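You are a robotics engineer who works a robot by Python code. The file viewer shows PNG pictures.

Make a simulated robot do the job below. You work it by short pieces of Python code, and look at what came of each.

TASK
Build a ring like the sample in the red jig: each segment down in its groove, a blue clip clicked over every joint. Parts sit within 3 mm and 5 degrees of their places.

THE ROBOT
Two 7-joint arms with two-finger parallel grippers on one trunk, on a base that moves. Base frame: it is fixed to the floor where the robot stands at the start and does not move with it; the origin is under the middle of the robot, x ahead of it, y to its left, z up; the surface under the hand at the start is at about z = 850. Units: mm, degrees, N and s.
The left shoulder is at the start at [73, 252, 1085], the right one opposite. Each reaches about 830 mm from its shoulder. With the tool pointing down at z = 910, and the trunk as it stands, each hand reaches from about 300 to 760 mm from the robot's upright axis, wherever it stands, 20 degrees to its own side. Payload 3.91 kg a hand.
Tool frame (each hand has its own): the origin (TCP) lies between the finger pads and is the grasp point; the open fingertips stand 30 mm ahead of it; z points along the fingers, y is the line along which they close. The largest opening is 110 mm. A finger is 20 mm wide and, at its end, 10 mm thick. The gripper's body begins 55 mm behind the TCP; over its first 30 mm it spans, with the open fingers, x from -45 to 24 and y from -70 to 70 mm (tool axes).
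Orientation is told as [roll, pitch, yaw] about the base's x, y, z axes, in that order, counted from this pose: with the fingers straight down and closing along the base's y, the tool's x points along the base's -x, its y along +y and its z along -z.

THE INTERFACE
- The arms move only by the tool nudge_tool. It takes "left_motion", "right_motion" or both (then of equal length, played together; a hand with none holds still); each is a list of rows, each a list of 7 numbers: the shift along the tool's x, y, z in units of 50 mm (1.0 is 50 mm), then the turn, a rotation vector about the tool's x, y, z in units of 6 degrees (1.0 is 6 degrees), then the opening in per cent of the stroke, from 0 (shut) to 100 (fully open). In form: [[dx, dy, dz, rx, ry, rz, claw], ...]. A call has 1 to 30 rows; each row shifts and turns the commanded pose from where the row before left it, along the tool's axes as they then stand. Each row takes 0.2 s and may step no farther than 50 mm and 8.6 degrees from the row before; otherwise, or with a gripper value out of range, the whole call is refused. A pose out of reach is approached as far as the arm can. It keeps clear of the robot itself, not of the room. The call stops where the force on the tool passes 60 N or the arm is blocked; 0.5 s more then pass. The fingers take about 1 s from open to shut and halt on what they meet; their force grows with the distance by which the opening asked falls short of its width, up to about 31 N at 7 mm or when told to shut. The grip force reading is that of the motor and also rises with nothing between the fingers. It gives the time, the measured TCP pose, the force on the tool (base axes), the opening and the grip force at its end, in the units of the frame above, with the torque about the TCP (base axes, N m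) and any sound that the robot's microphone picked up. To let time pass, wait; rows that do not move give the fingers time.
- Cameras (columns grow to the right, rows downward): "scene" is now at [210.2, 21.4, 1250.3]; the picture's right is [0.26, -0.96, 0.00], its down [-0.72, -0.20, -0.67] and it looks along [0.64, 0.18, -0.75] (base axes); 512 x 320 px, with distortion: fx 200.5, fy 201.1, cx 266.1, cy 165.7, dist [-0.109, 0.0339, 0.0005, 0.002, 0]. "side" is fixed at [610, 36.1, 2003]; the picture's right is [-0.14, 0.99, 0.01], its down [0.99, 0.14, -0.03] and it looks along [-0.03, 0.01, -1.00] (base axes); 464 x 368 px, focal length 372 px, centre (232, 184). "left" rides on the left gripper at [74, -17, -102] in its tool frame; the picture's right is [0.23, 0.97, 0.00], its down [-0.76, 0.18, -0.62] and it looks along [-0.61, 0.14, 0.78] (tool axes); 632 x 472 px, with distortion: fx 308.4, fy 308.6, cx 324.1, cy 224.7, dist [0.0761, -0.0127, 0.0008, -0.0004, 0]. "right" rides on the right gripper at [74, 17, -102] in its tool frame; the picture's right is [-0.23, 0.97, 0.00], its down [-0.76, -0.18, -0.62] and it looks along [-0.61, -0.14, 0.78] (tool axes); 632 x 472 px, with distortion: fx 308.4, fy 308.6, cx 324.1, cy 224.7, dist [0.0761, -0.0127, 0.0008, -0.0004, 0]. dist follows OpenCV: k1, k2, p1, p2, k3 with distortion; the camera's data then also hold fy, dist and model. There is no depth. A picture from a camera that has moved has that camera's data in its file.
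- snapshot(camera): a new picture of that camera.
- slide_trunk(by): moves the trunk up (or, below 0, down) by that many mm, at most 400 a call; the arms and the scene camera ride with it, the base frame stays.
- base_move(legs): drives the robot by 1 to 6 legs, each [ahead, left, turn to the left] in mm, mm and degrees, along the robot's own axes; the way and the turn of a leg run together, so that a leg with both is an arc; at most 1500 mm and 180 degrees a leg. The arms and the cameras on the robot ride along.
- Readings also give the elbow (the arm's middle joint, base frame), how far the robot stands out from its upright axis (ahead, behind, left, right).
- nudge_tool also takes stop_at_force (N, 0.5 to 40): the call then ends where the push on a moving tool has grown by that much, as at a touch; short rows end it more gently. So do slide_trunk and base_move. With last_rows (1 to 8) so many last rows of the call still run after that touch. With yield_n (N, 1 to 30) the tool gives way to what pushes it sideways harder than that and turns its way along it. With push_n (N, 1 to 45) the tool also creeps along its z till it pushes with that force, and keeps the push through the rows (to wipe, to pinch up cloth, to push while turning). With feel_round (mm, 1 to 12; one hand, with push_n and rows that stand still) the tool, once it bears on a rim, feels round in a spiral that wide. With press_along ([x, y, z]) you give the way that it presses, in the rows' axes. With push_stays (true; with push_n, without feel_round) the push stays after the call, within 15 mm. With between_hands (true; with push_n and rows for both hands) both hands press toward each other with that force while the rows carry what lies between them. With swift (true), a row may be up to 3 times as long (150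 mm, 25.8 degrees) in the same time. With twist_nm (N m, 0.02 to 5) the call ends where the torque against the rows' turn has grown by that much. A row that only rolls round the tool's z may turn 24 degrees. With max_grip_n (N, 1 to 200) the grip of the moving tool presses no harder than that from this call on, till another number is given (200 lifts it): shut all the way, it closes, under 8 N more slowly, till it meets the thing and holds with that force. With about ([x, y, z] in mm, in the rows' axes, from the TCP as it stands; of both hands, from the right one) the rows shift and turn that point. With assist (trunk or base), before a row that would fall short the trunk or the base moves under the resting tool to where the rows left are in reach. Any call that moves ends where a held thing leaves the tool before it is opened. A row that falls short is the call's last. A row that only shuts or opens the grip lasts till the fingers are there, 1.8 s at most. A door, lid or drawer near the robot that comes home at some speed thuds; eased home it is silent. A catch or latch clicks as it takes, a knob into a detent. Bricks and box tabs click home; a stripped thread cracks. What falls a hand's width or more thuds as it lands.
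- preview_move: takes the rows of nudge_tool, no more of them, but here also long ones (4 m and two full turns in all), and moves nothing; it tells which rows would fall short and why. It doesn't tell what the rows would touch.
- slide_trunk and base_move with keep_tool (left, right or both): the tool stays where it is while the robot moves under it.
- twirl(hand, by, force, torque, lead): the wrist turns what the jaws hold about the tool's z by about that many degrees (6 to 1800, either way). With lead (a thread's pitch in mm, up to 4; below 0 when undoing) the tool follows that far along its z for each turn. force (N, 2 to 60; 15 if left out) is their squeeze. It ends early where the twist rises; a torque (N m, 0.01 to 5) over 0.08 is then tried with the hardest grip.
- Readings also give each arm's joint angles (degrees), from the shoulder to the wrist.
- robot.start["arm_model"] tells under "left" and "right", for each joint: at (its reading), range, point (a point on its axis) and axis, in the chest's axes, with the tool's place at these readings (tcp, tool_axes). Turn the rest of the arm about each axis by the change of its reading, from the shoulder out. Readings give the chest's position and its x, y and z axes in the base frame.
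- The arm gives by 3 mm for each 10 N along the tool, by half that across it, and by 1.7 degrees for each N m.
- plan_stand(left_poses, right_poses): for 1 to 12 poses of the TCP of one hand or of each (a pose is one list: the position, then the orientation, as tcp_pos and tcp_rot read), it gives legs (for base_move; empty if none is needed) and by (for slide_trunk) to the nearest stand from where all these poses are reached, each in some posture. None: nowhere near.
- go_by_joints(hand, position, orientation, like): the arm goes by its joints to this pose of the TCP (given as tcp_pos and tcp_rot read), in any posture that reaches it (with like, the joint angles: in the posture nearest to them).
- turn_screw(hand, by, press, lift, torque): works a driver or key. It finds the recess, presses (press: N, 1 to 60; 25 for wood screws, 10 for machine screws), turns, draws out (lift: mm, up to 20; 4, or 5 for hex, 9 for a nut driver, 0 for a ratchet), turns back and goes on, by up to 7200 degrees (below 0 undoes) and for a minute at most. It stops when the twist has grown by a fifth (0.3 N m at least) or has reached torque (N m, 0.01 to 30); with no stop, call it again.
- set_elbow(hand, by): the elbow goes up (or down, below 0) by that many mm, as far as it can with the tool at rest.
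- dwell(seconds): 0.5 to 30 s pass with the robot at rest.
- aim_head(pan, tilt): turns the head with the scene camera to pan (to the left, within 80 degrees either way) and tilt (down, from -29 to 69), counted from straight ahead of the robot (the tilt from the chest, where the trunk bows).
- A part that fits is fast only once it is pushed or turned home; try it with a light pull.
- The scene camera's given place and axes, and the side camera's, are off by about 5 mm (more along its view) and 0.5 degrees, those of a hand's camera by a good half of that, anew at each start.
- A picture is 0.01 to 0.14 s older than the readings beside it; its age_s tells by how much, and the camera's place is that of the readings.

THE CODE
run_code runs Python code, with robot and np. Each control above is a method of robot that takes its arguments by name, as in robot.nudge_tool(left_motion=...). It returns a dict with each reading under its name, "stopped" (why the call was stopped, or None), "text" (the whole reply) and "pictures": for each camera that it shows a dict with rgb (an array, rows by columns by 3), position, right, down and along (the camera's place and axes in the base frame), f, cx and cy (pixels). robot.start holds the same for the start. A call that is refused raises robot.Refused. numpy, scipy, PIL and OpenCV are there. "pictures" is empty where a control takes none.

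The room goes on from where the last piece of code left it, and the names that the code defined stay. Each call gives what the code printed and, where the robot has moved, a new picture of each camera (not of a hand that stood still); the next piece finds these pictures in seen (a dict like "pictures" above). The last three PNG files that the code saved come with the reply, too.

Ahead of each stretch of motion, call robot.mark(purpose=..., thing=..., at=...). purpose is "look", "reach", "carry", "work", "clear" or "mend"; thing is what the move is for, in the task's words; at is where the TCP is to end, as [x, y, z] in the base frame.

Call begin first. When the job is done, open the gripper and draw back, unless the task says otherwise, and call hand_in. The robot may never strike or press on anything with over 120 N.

Request:
begin()

```text
The code runs in /workdir/runs/start0.
time_s: 0.0
left_tcp_pos: [391.9, 384.2, 1146.1]
left_tcp_rot: [0.1, 0.1, 0.1]
left_contact_force: [-0.2, -0.3, 1.0]
left_ft_torque: [0.02, -0.01, 0.06]
left_width: 110.0
left_grip_force: 0.1
left_joint angles: [22.1, 121.7, 33.5, 107.6, 127.2, -99.5, 32.8]
left_elbow: [126.3, 527.9, 1268.1]
right_tcp_pos: [485.1, -11.3, 1126.0]
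right_tcp_rot: [0.0, -0.1, 0.0]
right_contact_force: [0.2, 0.7, -0.1]
right_ft_torque: [0.02, 0.02, -0.01]
right_width: 110.2
right_grip_force: 0.1
right_joint angles: [135.4, 8.2, -68.6, 79.7, -78.8, 115.2, -103.2]
right_elbow: [395.3, -272.2, 1176.7]
trunk travel left (down, up): [-349.0, 165.0]
robot x, y, heading: [0.3, -1.6, -0.0]
stands out: [530.0, 306.0, 607.0, 345.0]
chest position: [56.8, -0.3, 1096.1]
chest axes: [[0.8591, 0.0, -0.5119], [0.0, 1.0, 0.0], [0.5119, 0.0, 0.8591]]
head pan, tilt: [15.3, 48.2]
at 0 s; pictures: scene, right, left, side
```

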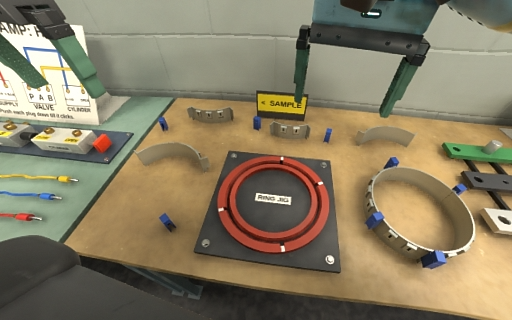

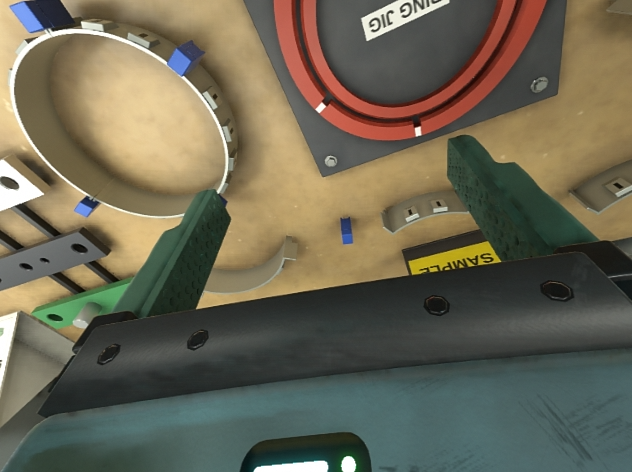

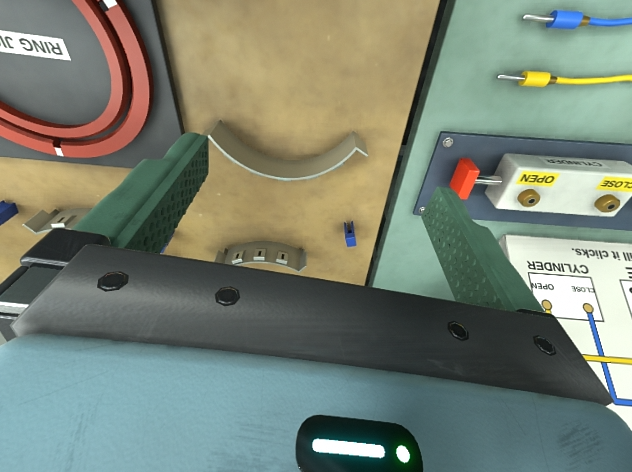

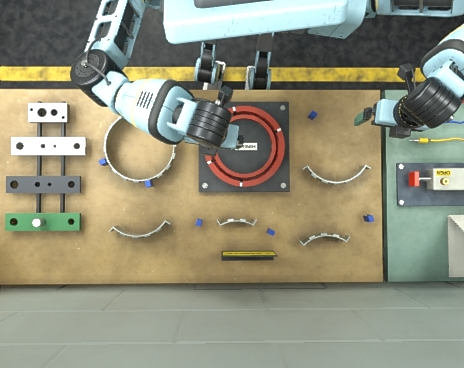

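```python
import cv2, os
from PIL import Image
print(robot.start.keys())
P=robot.start['pictures']
for k,v in P.items():
    print(k,{a:b for a,b in v.items() if a!='rgb'})
def save(img,name,s=3,box=None):
    im=Image.fromarray(np.asarray(img).astype(np.uint8))
    if box: im=im.crop(box)
    im=im.resize((int(im.width*s),int(im.height*s)),Image.BICUBIC); im.save(name)
save(P['scene']['rgb'],'a.png',4,(120,80,500,300))
save(P['side']['rgb'],'b.png',5,(90,90,390,280))
save(P['right']['rgb'],'c.png',2.4)
print(robot.start['arm_model'])
```

```text
dict_keys(['stopped', 'text', 'time_s', 'left_tcp_pos', 'left_tcp_rot', 'left_contact_force', 'left_ft_torque', 'left_width', 'left_grip_force', 'left_joint angles', 'left_elbow', 'right_tcp_pos', 'right_tcp_rot', 'right_contact_force', 'right_ft_torque', 'right_width', 'right_grip_force', 'right_joint angles', 'right_elbow', 'trunk travel left (down, up)', 'robot x, y, heading', 'stands out', 'chest position', 'chest axes', 'head pan, tilt', 'pictures', 'arm_model'])
scene {'position': array([ 210.2,   21.4, 1250.3]), 'right': array([ 0.2643, -0.9644,  0.    ]), 'down': array([-0.7192, -0.1971, -0.6662]), 'along': array([ 0.6426,  0.1761, -0.7457]), 'f': 200.5, 'cx': 266.1, 'cy': 165.7, 'fy': 201.1, 'dist': array([-0.109 ,  0.0339,  0.0005,  0.002 ,  0.    ]), 'model': 'radial', 'age_s': 0.04}
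right {'position': array([ 411. ,    5.9, 1229.5]), 'right': array([ 2.272e-01,  9.739e-01, -4.000e-04]), 'down': array([ 0.7611, -0.1774,  0.6239]), 'along': array([ 0.6075, -0.142 , -0.7815]), 'f': 308.4, 'cx': 324.1, 'cy': 224.7, 'fy': 308.6, 'dist': array([ 0.0761, -0.0127,  0.0008, -0.0004,  0.    ]), 'model': 'radial', 'age_s': 0.029}
left {'position': array([ 318.1,  367.5, 1248.6]), 'right': array([-2.293e-01,  9.734e-01, -3.000e-04]), 'down': array([0.7614, 0.1795, 0.6229]), 'along': array([ 0.6064,  0.1426, -0.7823]), 'f': 308.4, 'cx': 324.1, 'cy': 224.7, 'fy': 308.6, 'dist': array([ 0.0761, -0.0127,  0.0008, -0.0004,  0.    ]), 'model': 'radial', 'age_s': 0.027}
side {'position': array([ 610. ,   36.1, 2003. ]), 'right': array([-0.1419,  0.9898,  0.0139]), 'down': array([ 0.9895,  0.1422, -0.0265]), 'along': array([-0.0282,  0.01  , -0.9996]), 'f': 372.5, 'cx': 232.0, 'cy': 184.0, 'age_s': 0.073}
{'left': {'at': [22.12, 121.67, 33.5, 107.56, 127.25, -99.55, 32.79], 'range': [[-66.0, 170.0], [-23.0, 147.0], [-147.0, 147.0], [2.0, 144.0], [-164.0, 164.0], [-115.0, 115.0], [-172.0, 172.0]], 'point': [[20.0, 182.0, 0.0], [20.0, 252.0, 0.0], [0.3, 337.0, 48.6], [-27.9, 526.6, 184.3], [33.5, 495.9, 260.8], [164.6, 384.5, 379.3], [192.8, 384.5, 332.1]], 'axis': [[0.0, -1.0, 0.0], [0.9264, 0.0, 0.3766], [0.1977, -0.8511, -0.4863], [0.7785, 0.4378, -0.4497], [-0.6276, 0.5331, -0.5675], [-0.4642, -0.8413, -0.2769], [-0.5123, 0.0, 0.8588]], 'slides': [False, False, False, False, False, False, False], 'tcp': [261.9, 384.5, 216.2], 'tool_axes': [[-0.8588, -0.0012, -0.5123], [-0.001, 1.0, -0.0006], [0.5123, 0.0, -0.8588]]}, 'right': {'at': [135.42, 8.18, -68.58, 79.68, -78.8, 115.16, -103.25], 'range': [[-66.0, 170.0], [-23.0, 147.0], [-147.0, 147.0], [2.0, 144.0], [-164.0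, 164.0], [-115.0, 115.0], [-172.0, 172.0]], 'point': [[20.0, -182.0, 0.0], [20.0, -252.0, 0.0], [89.4, -266.2, 70.4], [246.2, -271.7, 245.2], [263.7, -194.2, 310.4], [255.3, -10.2, 408.9], [283.5, -10.2, 361.6]], 'axis': [[0.0, -1.0, 0.0], [0.7123, 0.0, -0.7019], [0.6947, -0.1422, 0.705], [-0.6995, -0.3615, 0.6164], [-0.0401, 0.8811, 0.4713], [-0.8357, 0.229, -0.4991], [0.5127, 0.0, -0.8585]], 'slides': [False, False, False, False, False, False, False], 'tcp': [352.7, -10.2, 245.7], 'tool_axes': [[-0.8585, -0.0002, -0.5127], [-0.0001, 1.0, -0.0001], [0.5127, 0.0, -0.8585]]}}
at 0 s; pictures: a.png, b.png, c.png
```

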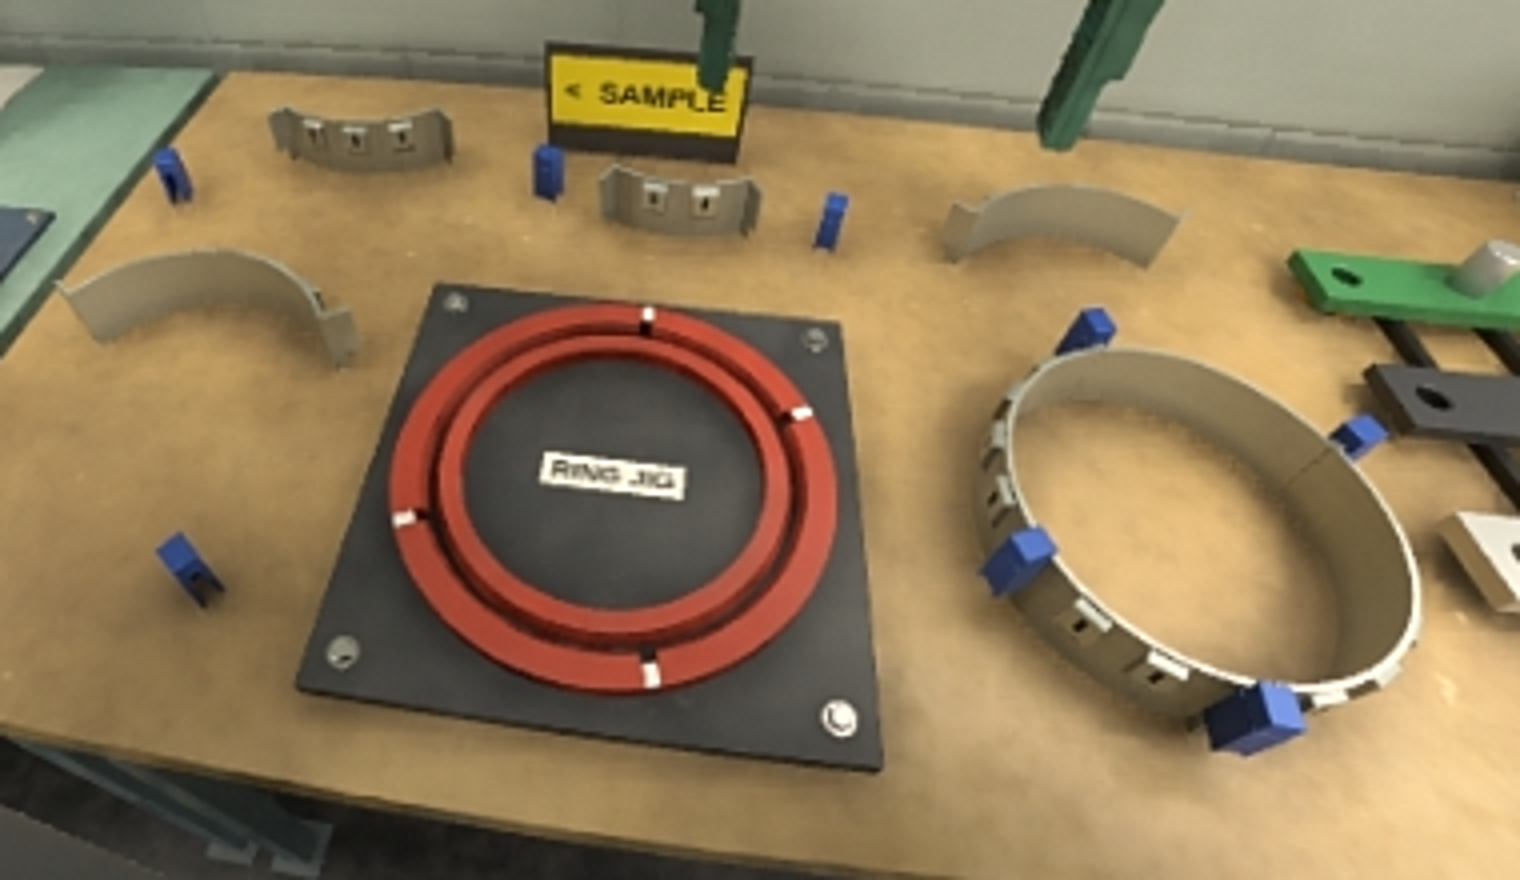

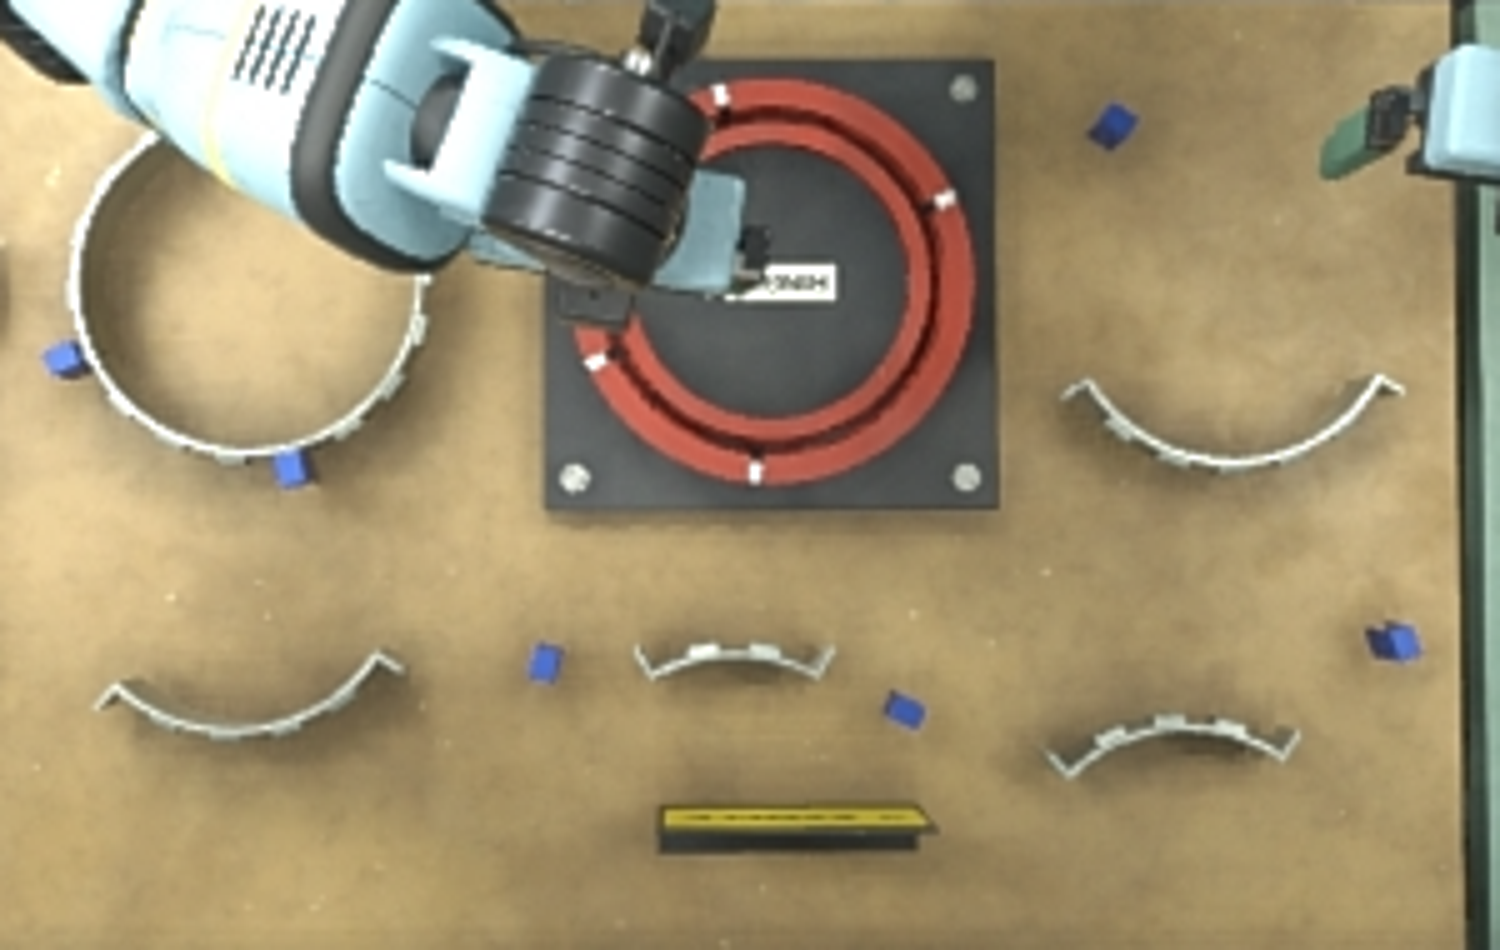

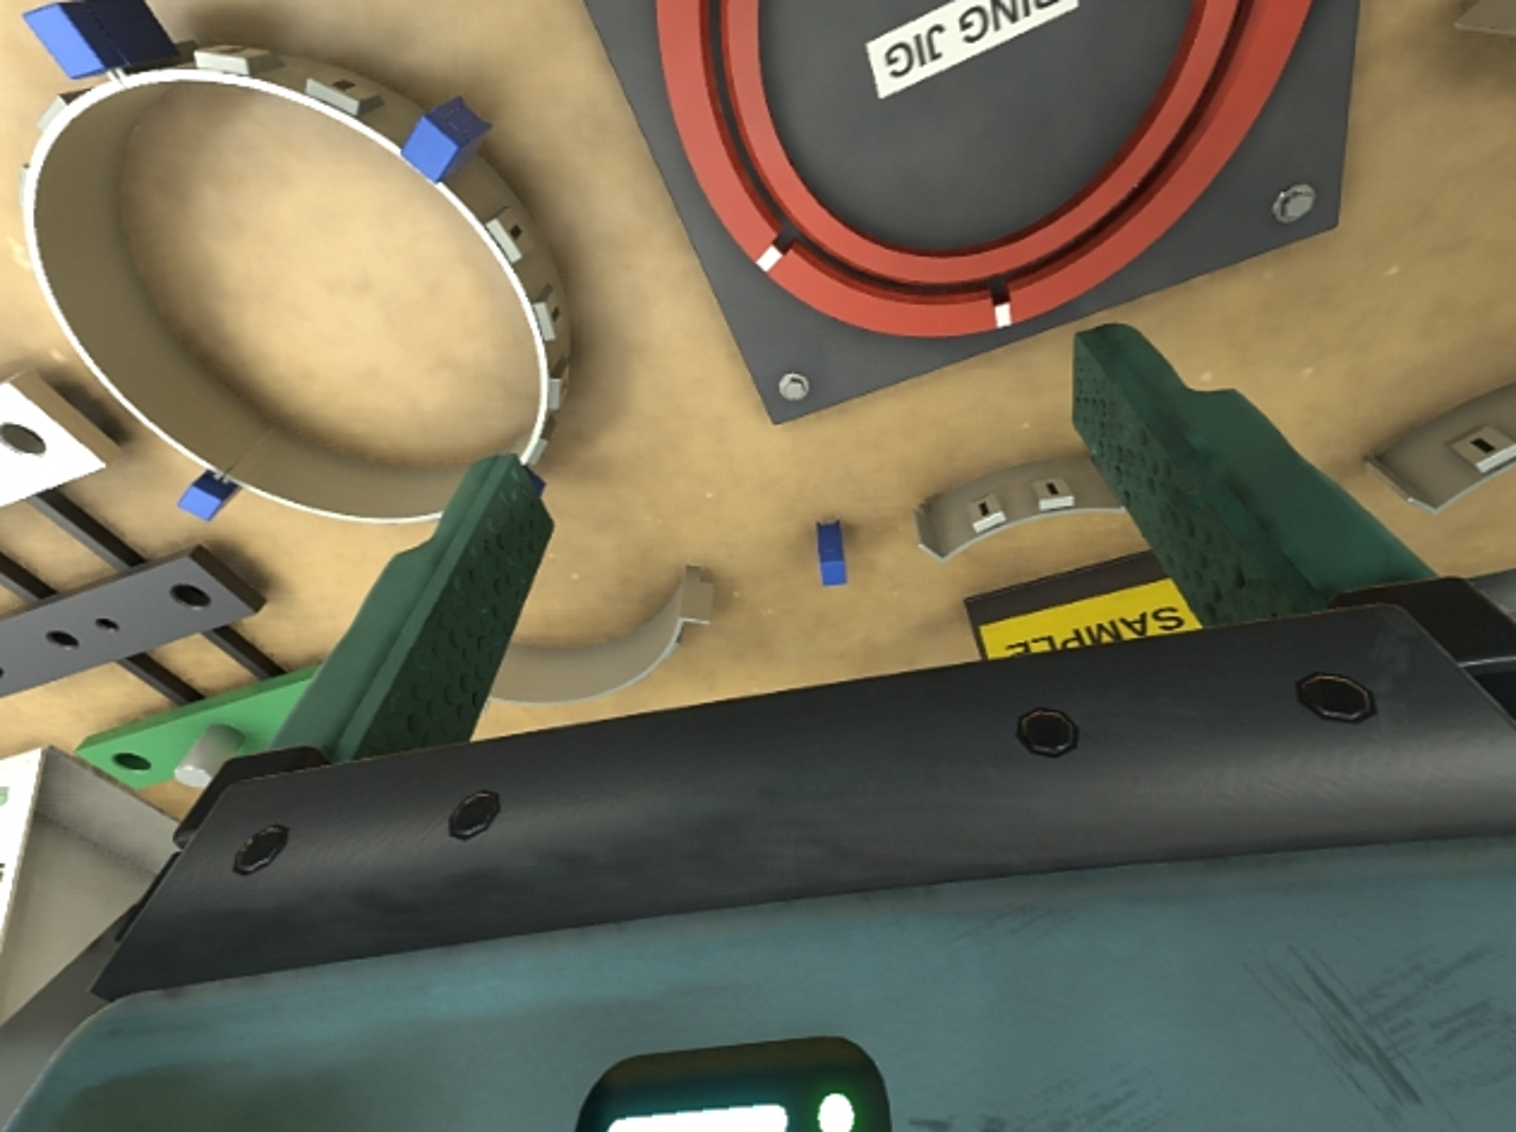

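```python
def getpic(cam,n=1):
    ims=[]
    for i in range(n):
        r=robot.snapshot(camera=cam); p=r['pictures'][cam]; ims.append(p['rgb'].astype(np.float32))
    p=dict(p); p['rgb']=np.clip(np.mean(ims,0),0,255); p['all']=ims
    return p
def KD(p):
    K=np.array([[p['f'],0,p['cx']],[0,p.get('fy',p['f']),p['cy']],[0,0,1.]])
    D=np.array(p.get('dist',np.zeros(5)),float)
    return K,D
def Rc(p): return np.array([p['right'],p['down'],p['along']],float)
def proj(p,X):
    X=np.atleast_2d(np.array(X,float)); K,D=KD(p)
    Xc=(X-p['position'])@Rc(p).T
    uv,_=cv2.projectPoints(Xc.reshape(-1,1,3),np.zeros(3),np.zeros(3),K,D)
    return uv.reshape(-1,2)
def rays(p,uv):
    uv=np.atleast_2d(np.array(uv,float)); K,D=KD(p)
    n=cv2.undistortPointsIter(uv.reshape(-1,1,2),K,D,None,None,(3,100,1e-10)).reshape(-1,2)
    d=np.c_[n,np.ones(len(n))]@Rc(p)
    return d/np.linalg.norm(d,axis=1)[:,None]
def bp(p,uv,z):
    d=rays(p,uv); t=(z-p['position'][2])/d[:,2]
    return p['position']+d*t[:,None]
def tri(obs):
    A=np.zeros((3,3));b=np.zeros(3)
    for p,uv in obs:
        d=rays(p,uv)[0]; M=np.eye(3)-np.outer(d,d); A+=M; b+=M@p['position']
    X=np.linalg.solve(A,b)
    return X,[np.round(proj(p,X)[0]-uv,1) for p,uv in obs]
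np.set_printoptions(suppress=True,precision=2,linewidth=160)
S0={c:getpic(c,8) for c in ['scene','side','left','right']}
for c in S0: print(c,np.std(S0[c]['all'],axis=0).mean())
from PIL import ImageDraw
def crop(p,box,s,name,pts=None,grid=10,gamma=1.0,lines=None):
    img=np.clip(255*(np.asarray(p['rgb'],float)/255)**gamma,0,255).astype(np.uint8)
    im=Image.fromarray(img).crop(box); im=im.resize((int(im.width*s),int(im.height*s)),Image.BICUBIC)
    d=ImageDraw.Draw(im)
    f=lambda u,v:((u-box[0]+0.5)*s,(v-box[1]+0.5)*s)
    if grid:
        for u in range((box[0]//grid+1)*grid,box[2],grid):
            x=f(u,0)[0]; d.line([(x,0),(x,7)],fill=(255,255,0)); d.text((x-8,8),str(u),fill=(255,255,0))
        for v in range((box[1]//grid+1)*grid,box[3],grid):
            y=f(0,v)[1]; d.line([(0,y),(7,y)],fill=(255,255,0)); d.text((9,y-5),str(v),fill=(255,255,0))
    if pts is not None:
        for u,v in pts:
            x,y=f(u,v); d.ellipse([x-1.5,y-1.5,x+1.5,y+1.5],fill=(0,255,0))
    if lines is not None:
        for L in lines:
            d.line([f(u,v) for u,v in L],fill=(0,255,0),width=1)
    if name: im.save(name)
    return im
crop(S0['right'],(0,0,250,230),6,'a.png',gamma=0.8)
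crop(S0['left'],(190,100,390,290),7,'b.png',gamma=0.8)
crop(S0['scene'],(350,140,490,280),10,'c.png',gamma=0.8)
```

```text
scene 0.73036057
side 0.71653897
left 3.8185196
right 3.757242
at 0 s; pictures: a.png, b.png, c.png
```

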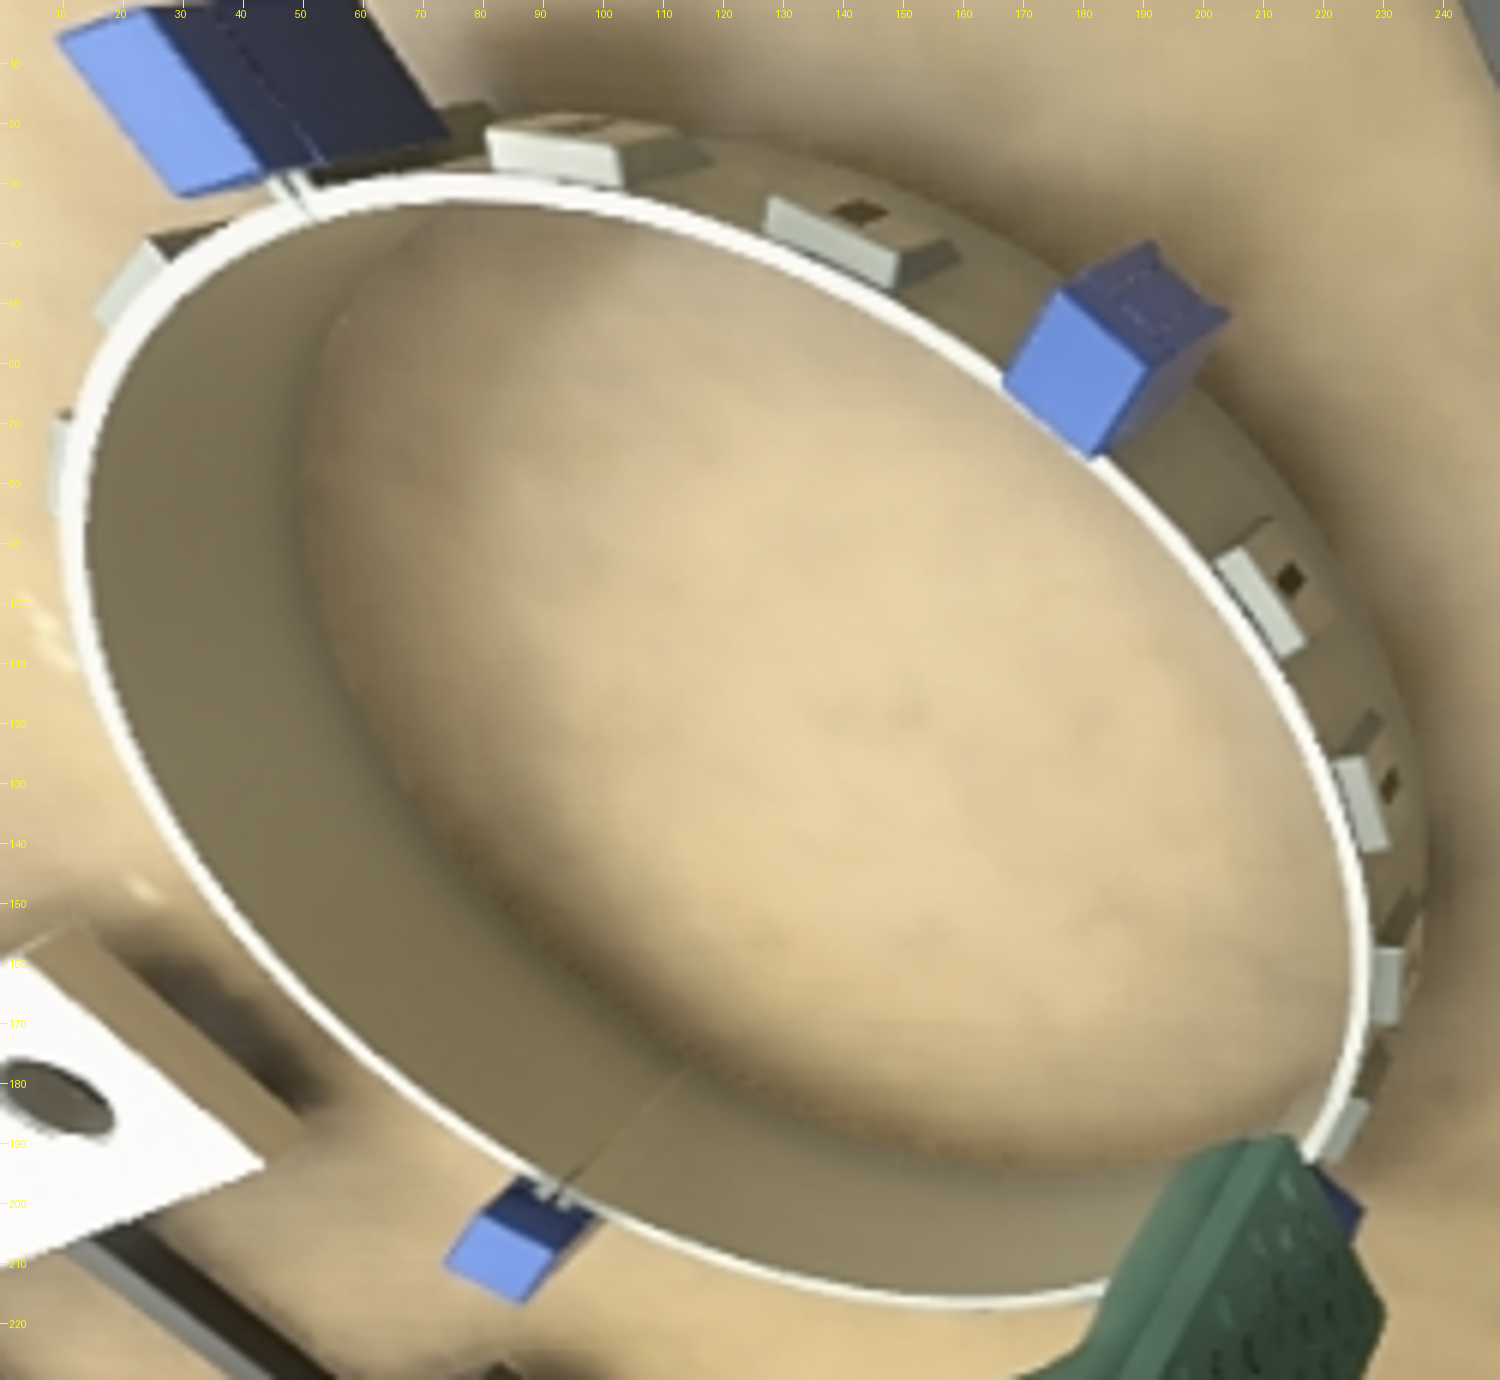

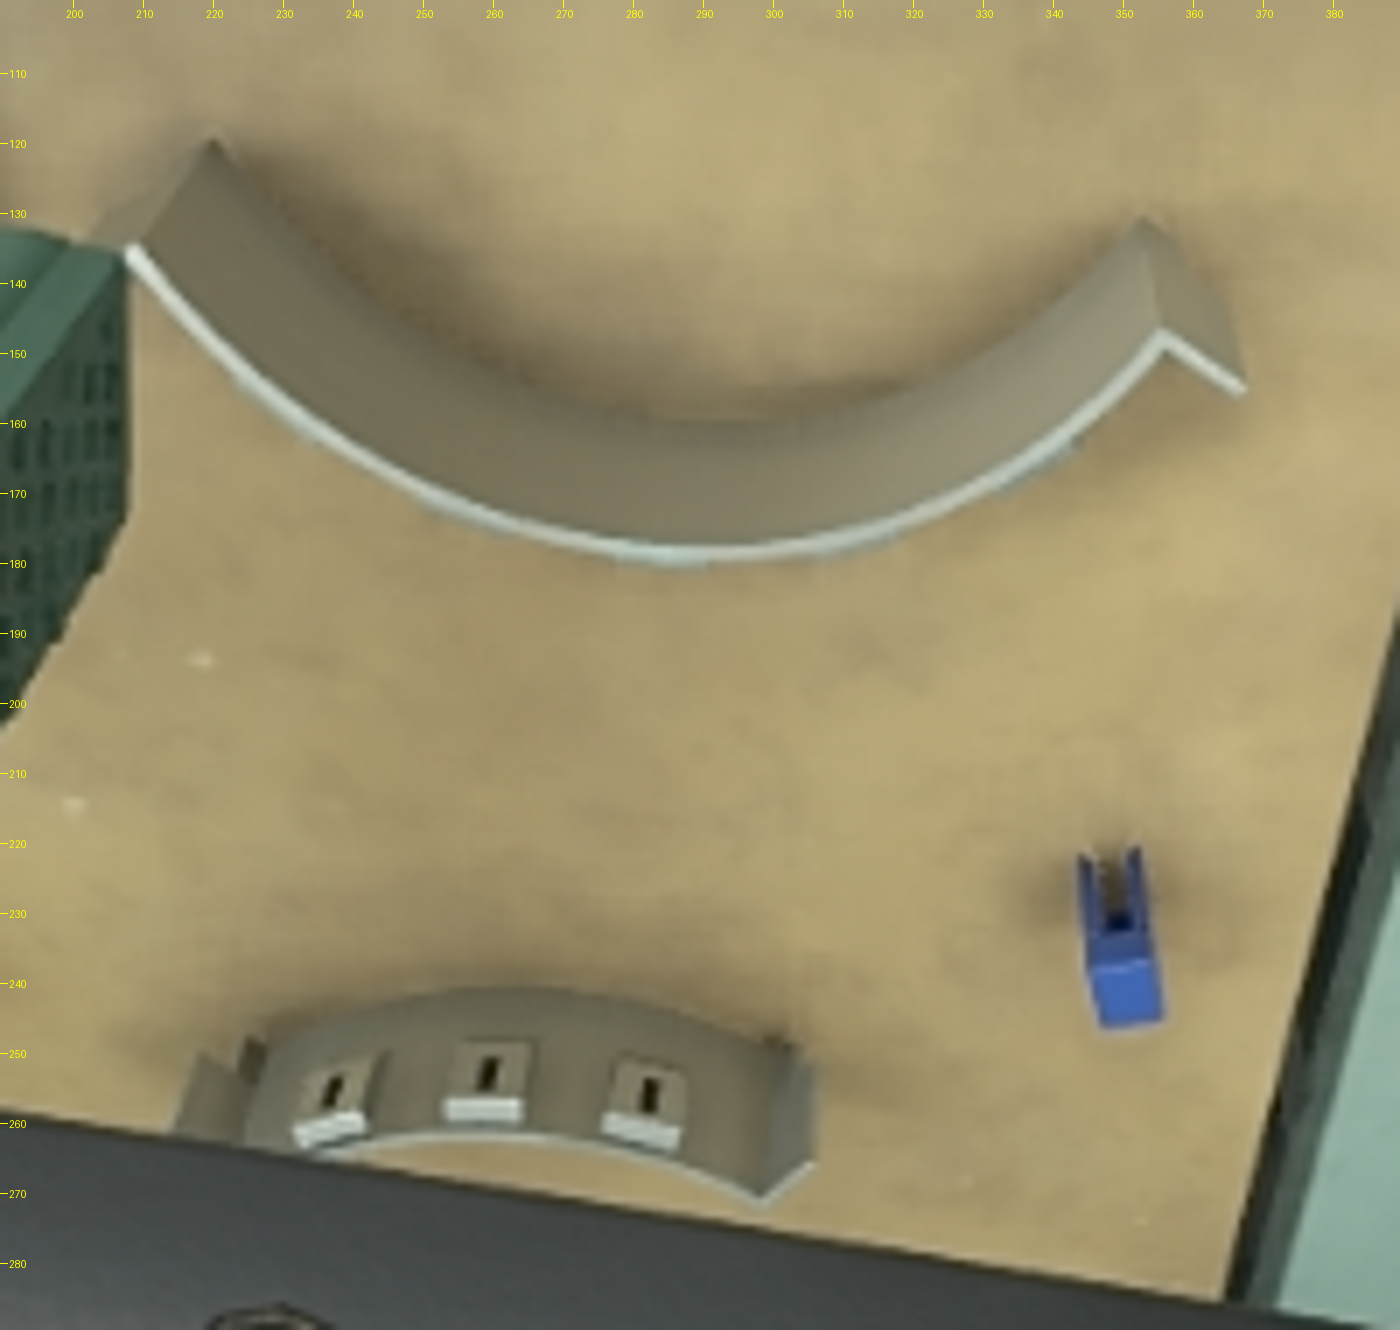

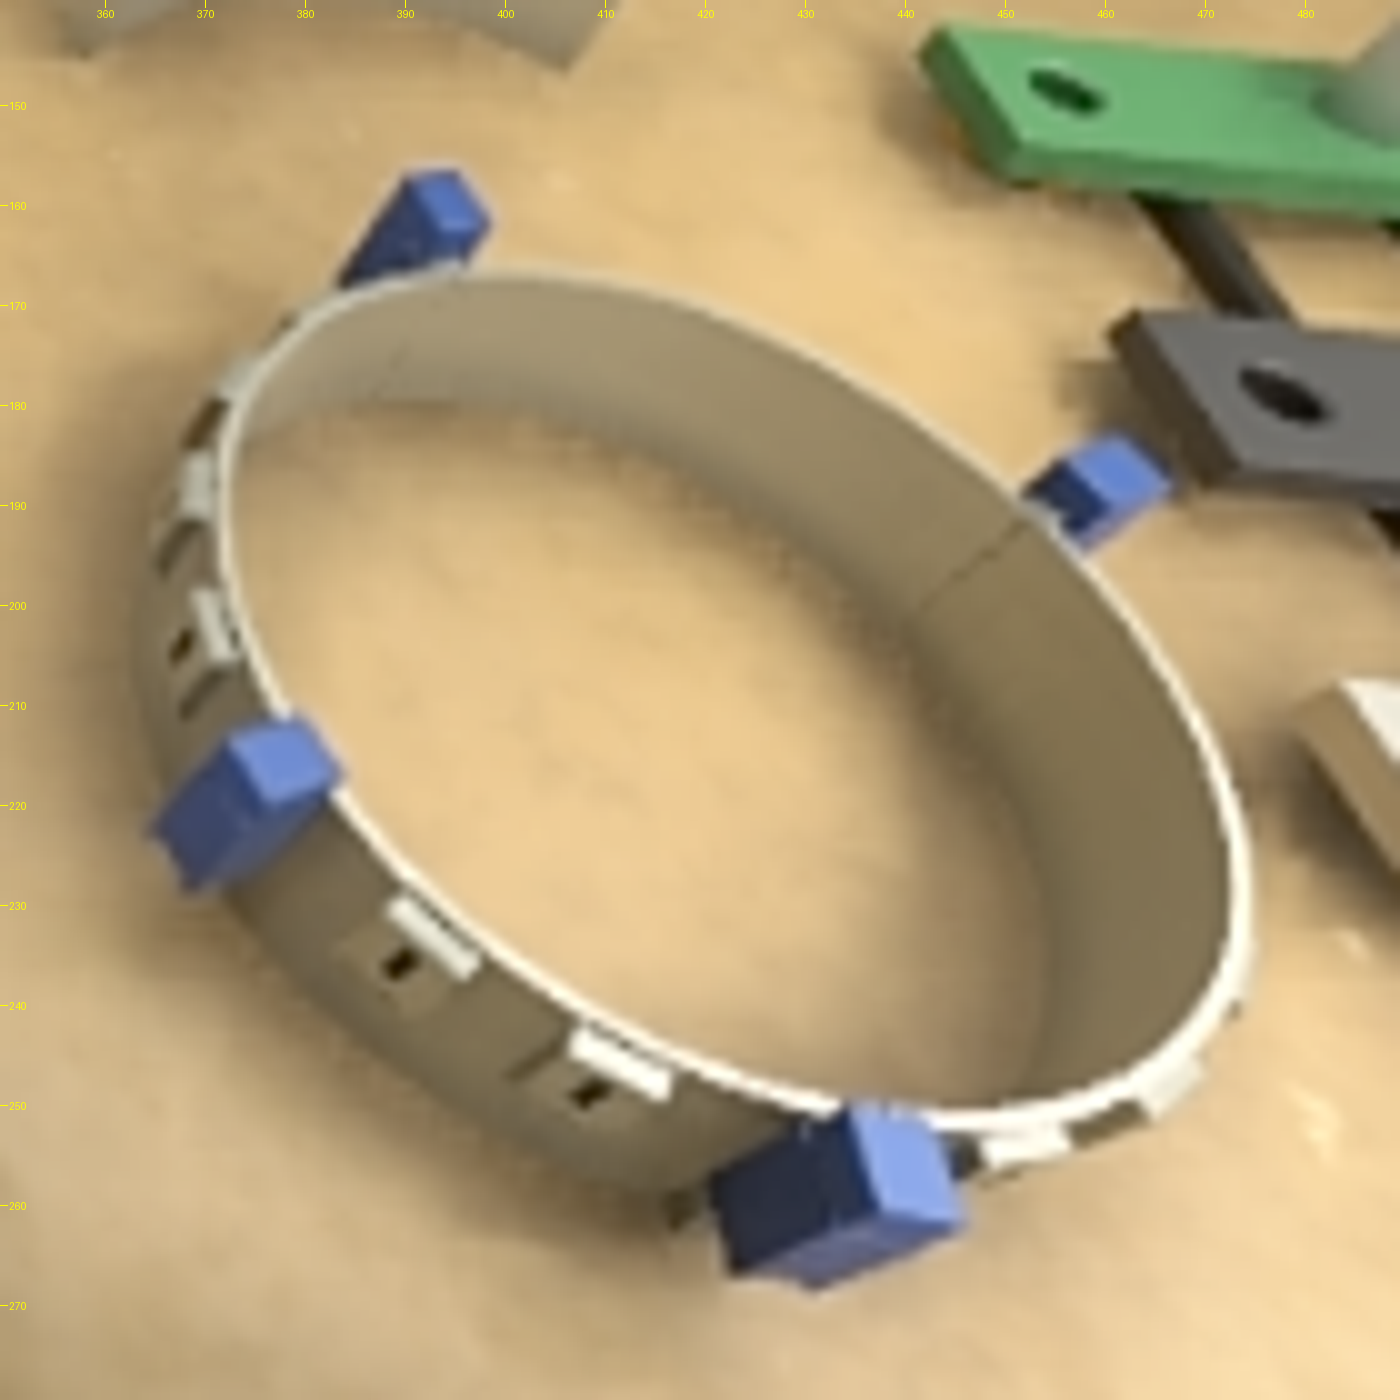

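```python
def montage(ims,name,cols=2):
    w=max(i.width for i in ims);h=max(i.height for i in ims)
    rows=(len(ims)+cols-1)//cols
    M=Image.new('RGB',(w*cols,h*rows))
    for k,i in enumerate(ims): M.paste(i,((k%cols)*w,(k//cols)*h))
    M.save(name)
crop(S0['right'],(270,60,480,280),6.5,'a.png',gamma=0.8)
crop(S0['scene'],(185,140,350,280),9,'b.png',gamma=0.8)
montage([crop(S0['scene'],(150,205,190,240),16,None,gamma=0.7),crop(S0['scene'],(145,107,185,142),16,None,gamma=0.7),crop(S0['scene'],(240,107,280,142),16,None,gamma=0.7),crop(S0['scene'],(300,117,340,152),16,None,gamma=0.7)],'c.png')
```

```text
at 0 s; pictures: a.png, b.png, c.png
```

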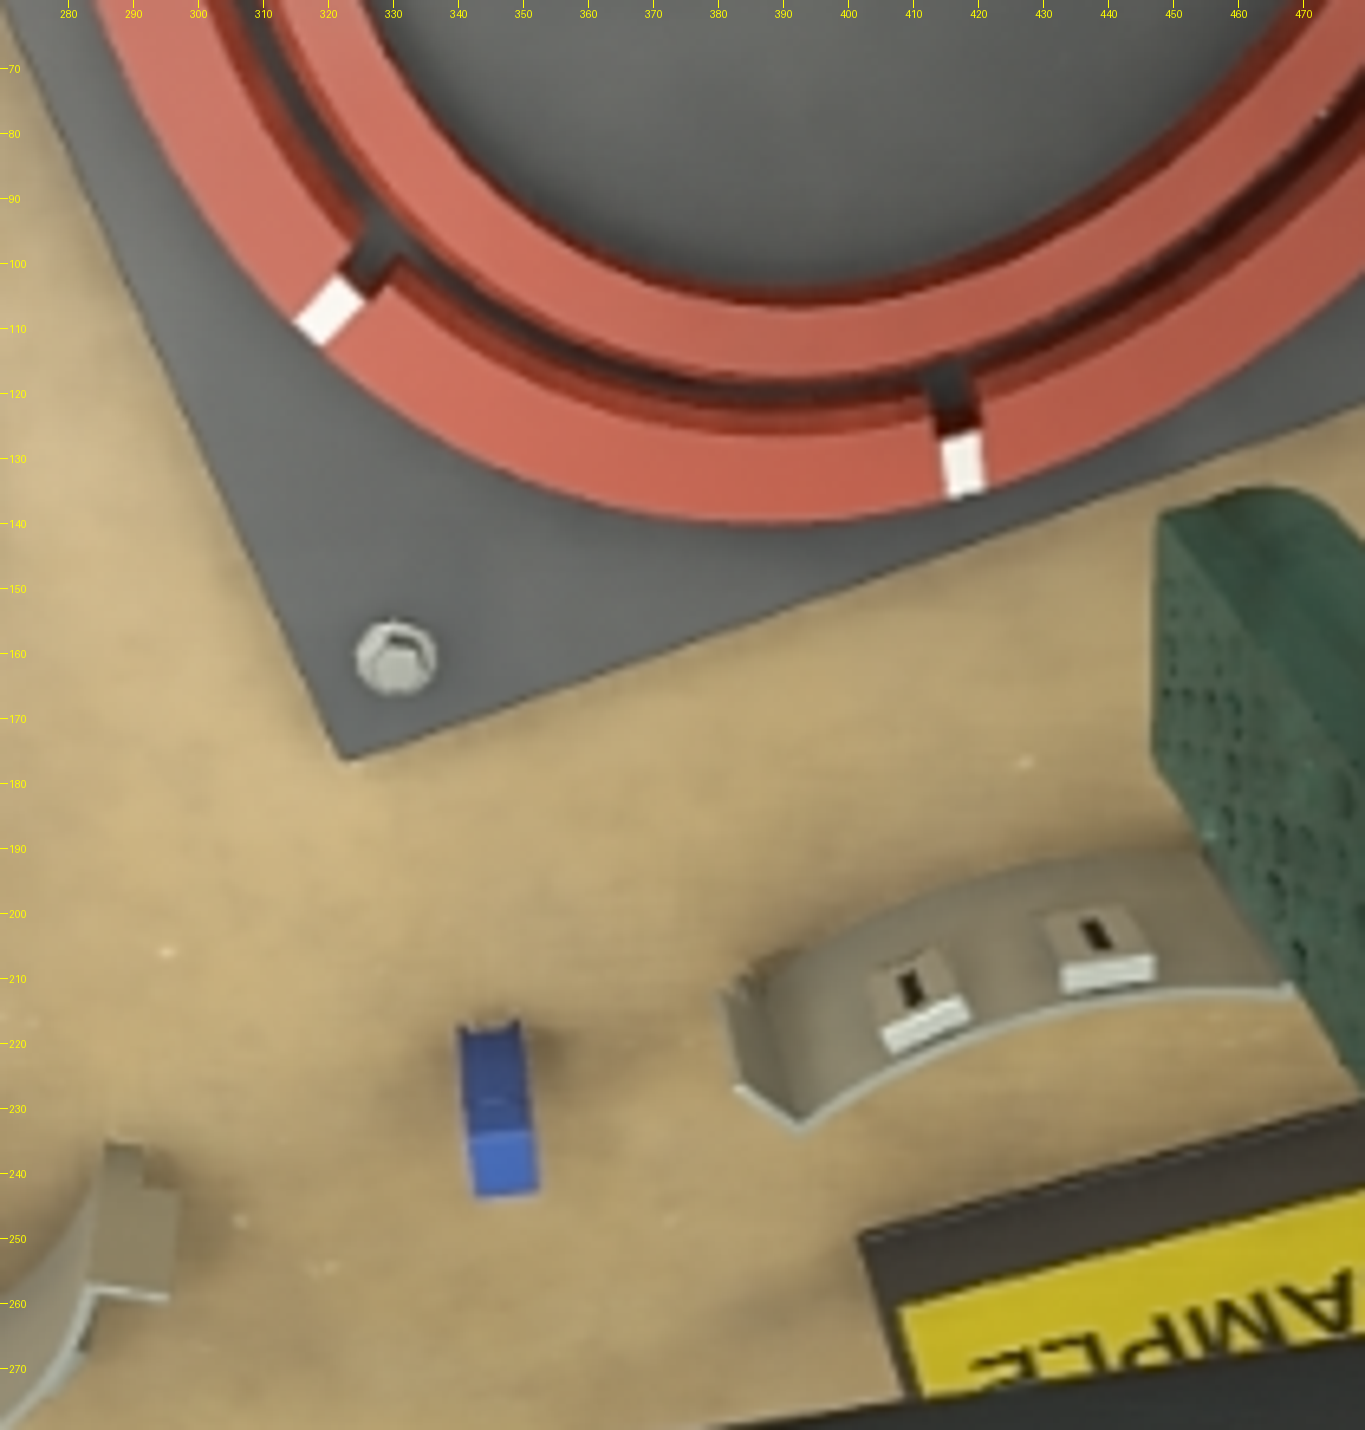

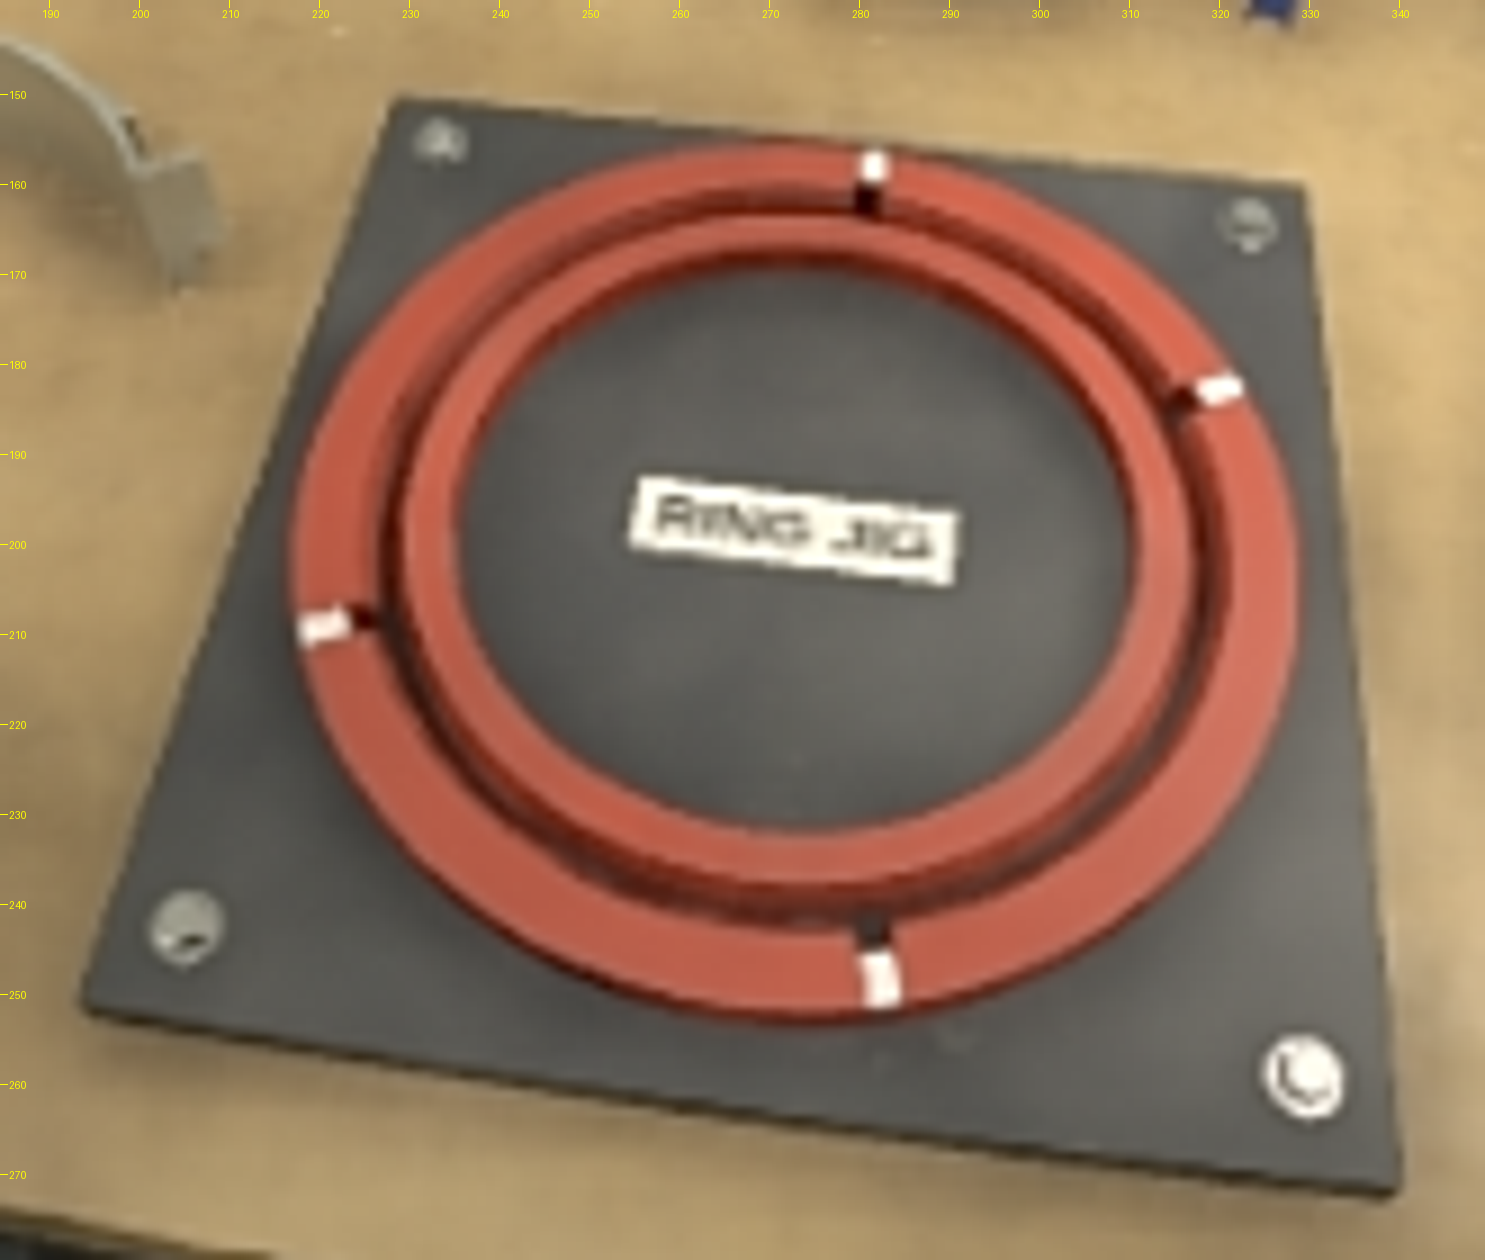

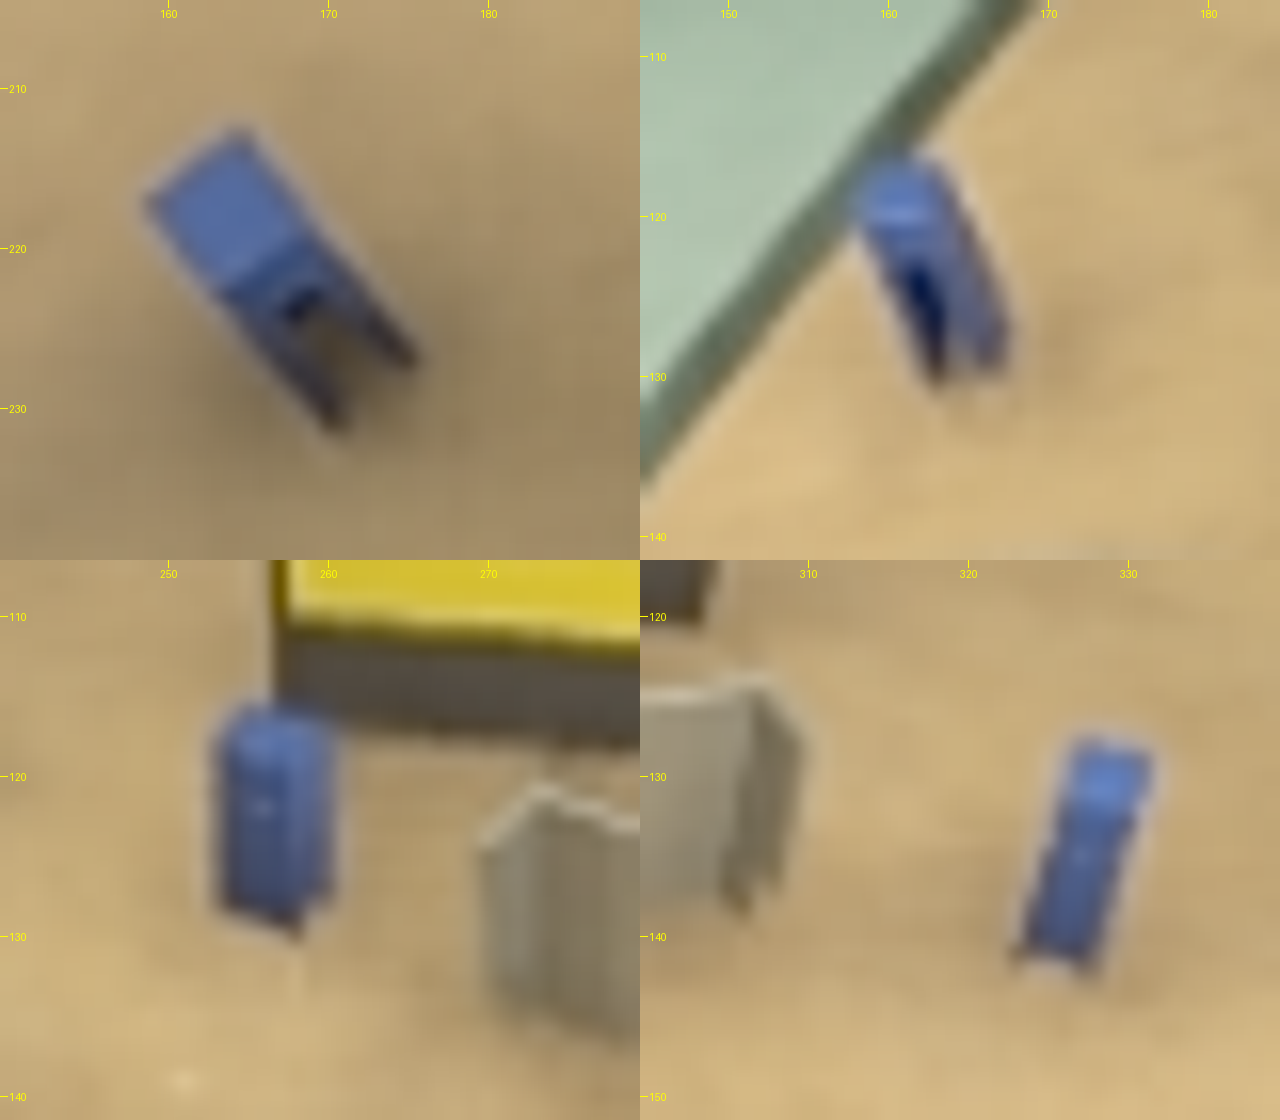

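```python
crop(S0['side'],(190,95,390,265),7.5,'a.png',gamma=0.9)
crop(S0['left'],(0,0,220,250),6,'b.png',gamma=0.8)
crop(S0['right'],(440,0,632,240),6,'c.png',gamma=0.8)
```

```text
at 0 s; pictures: a.png, b.png, c.png
```

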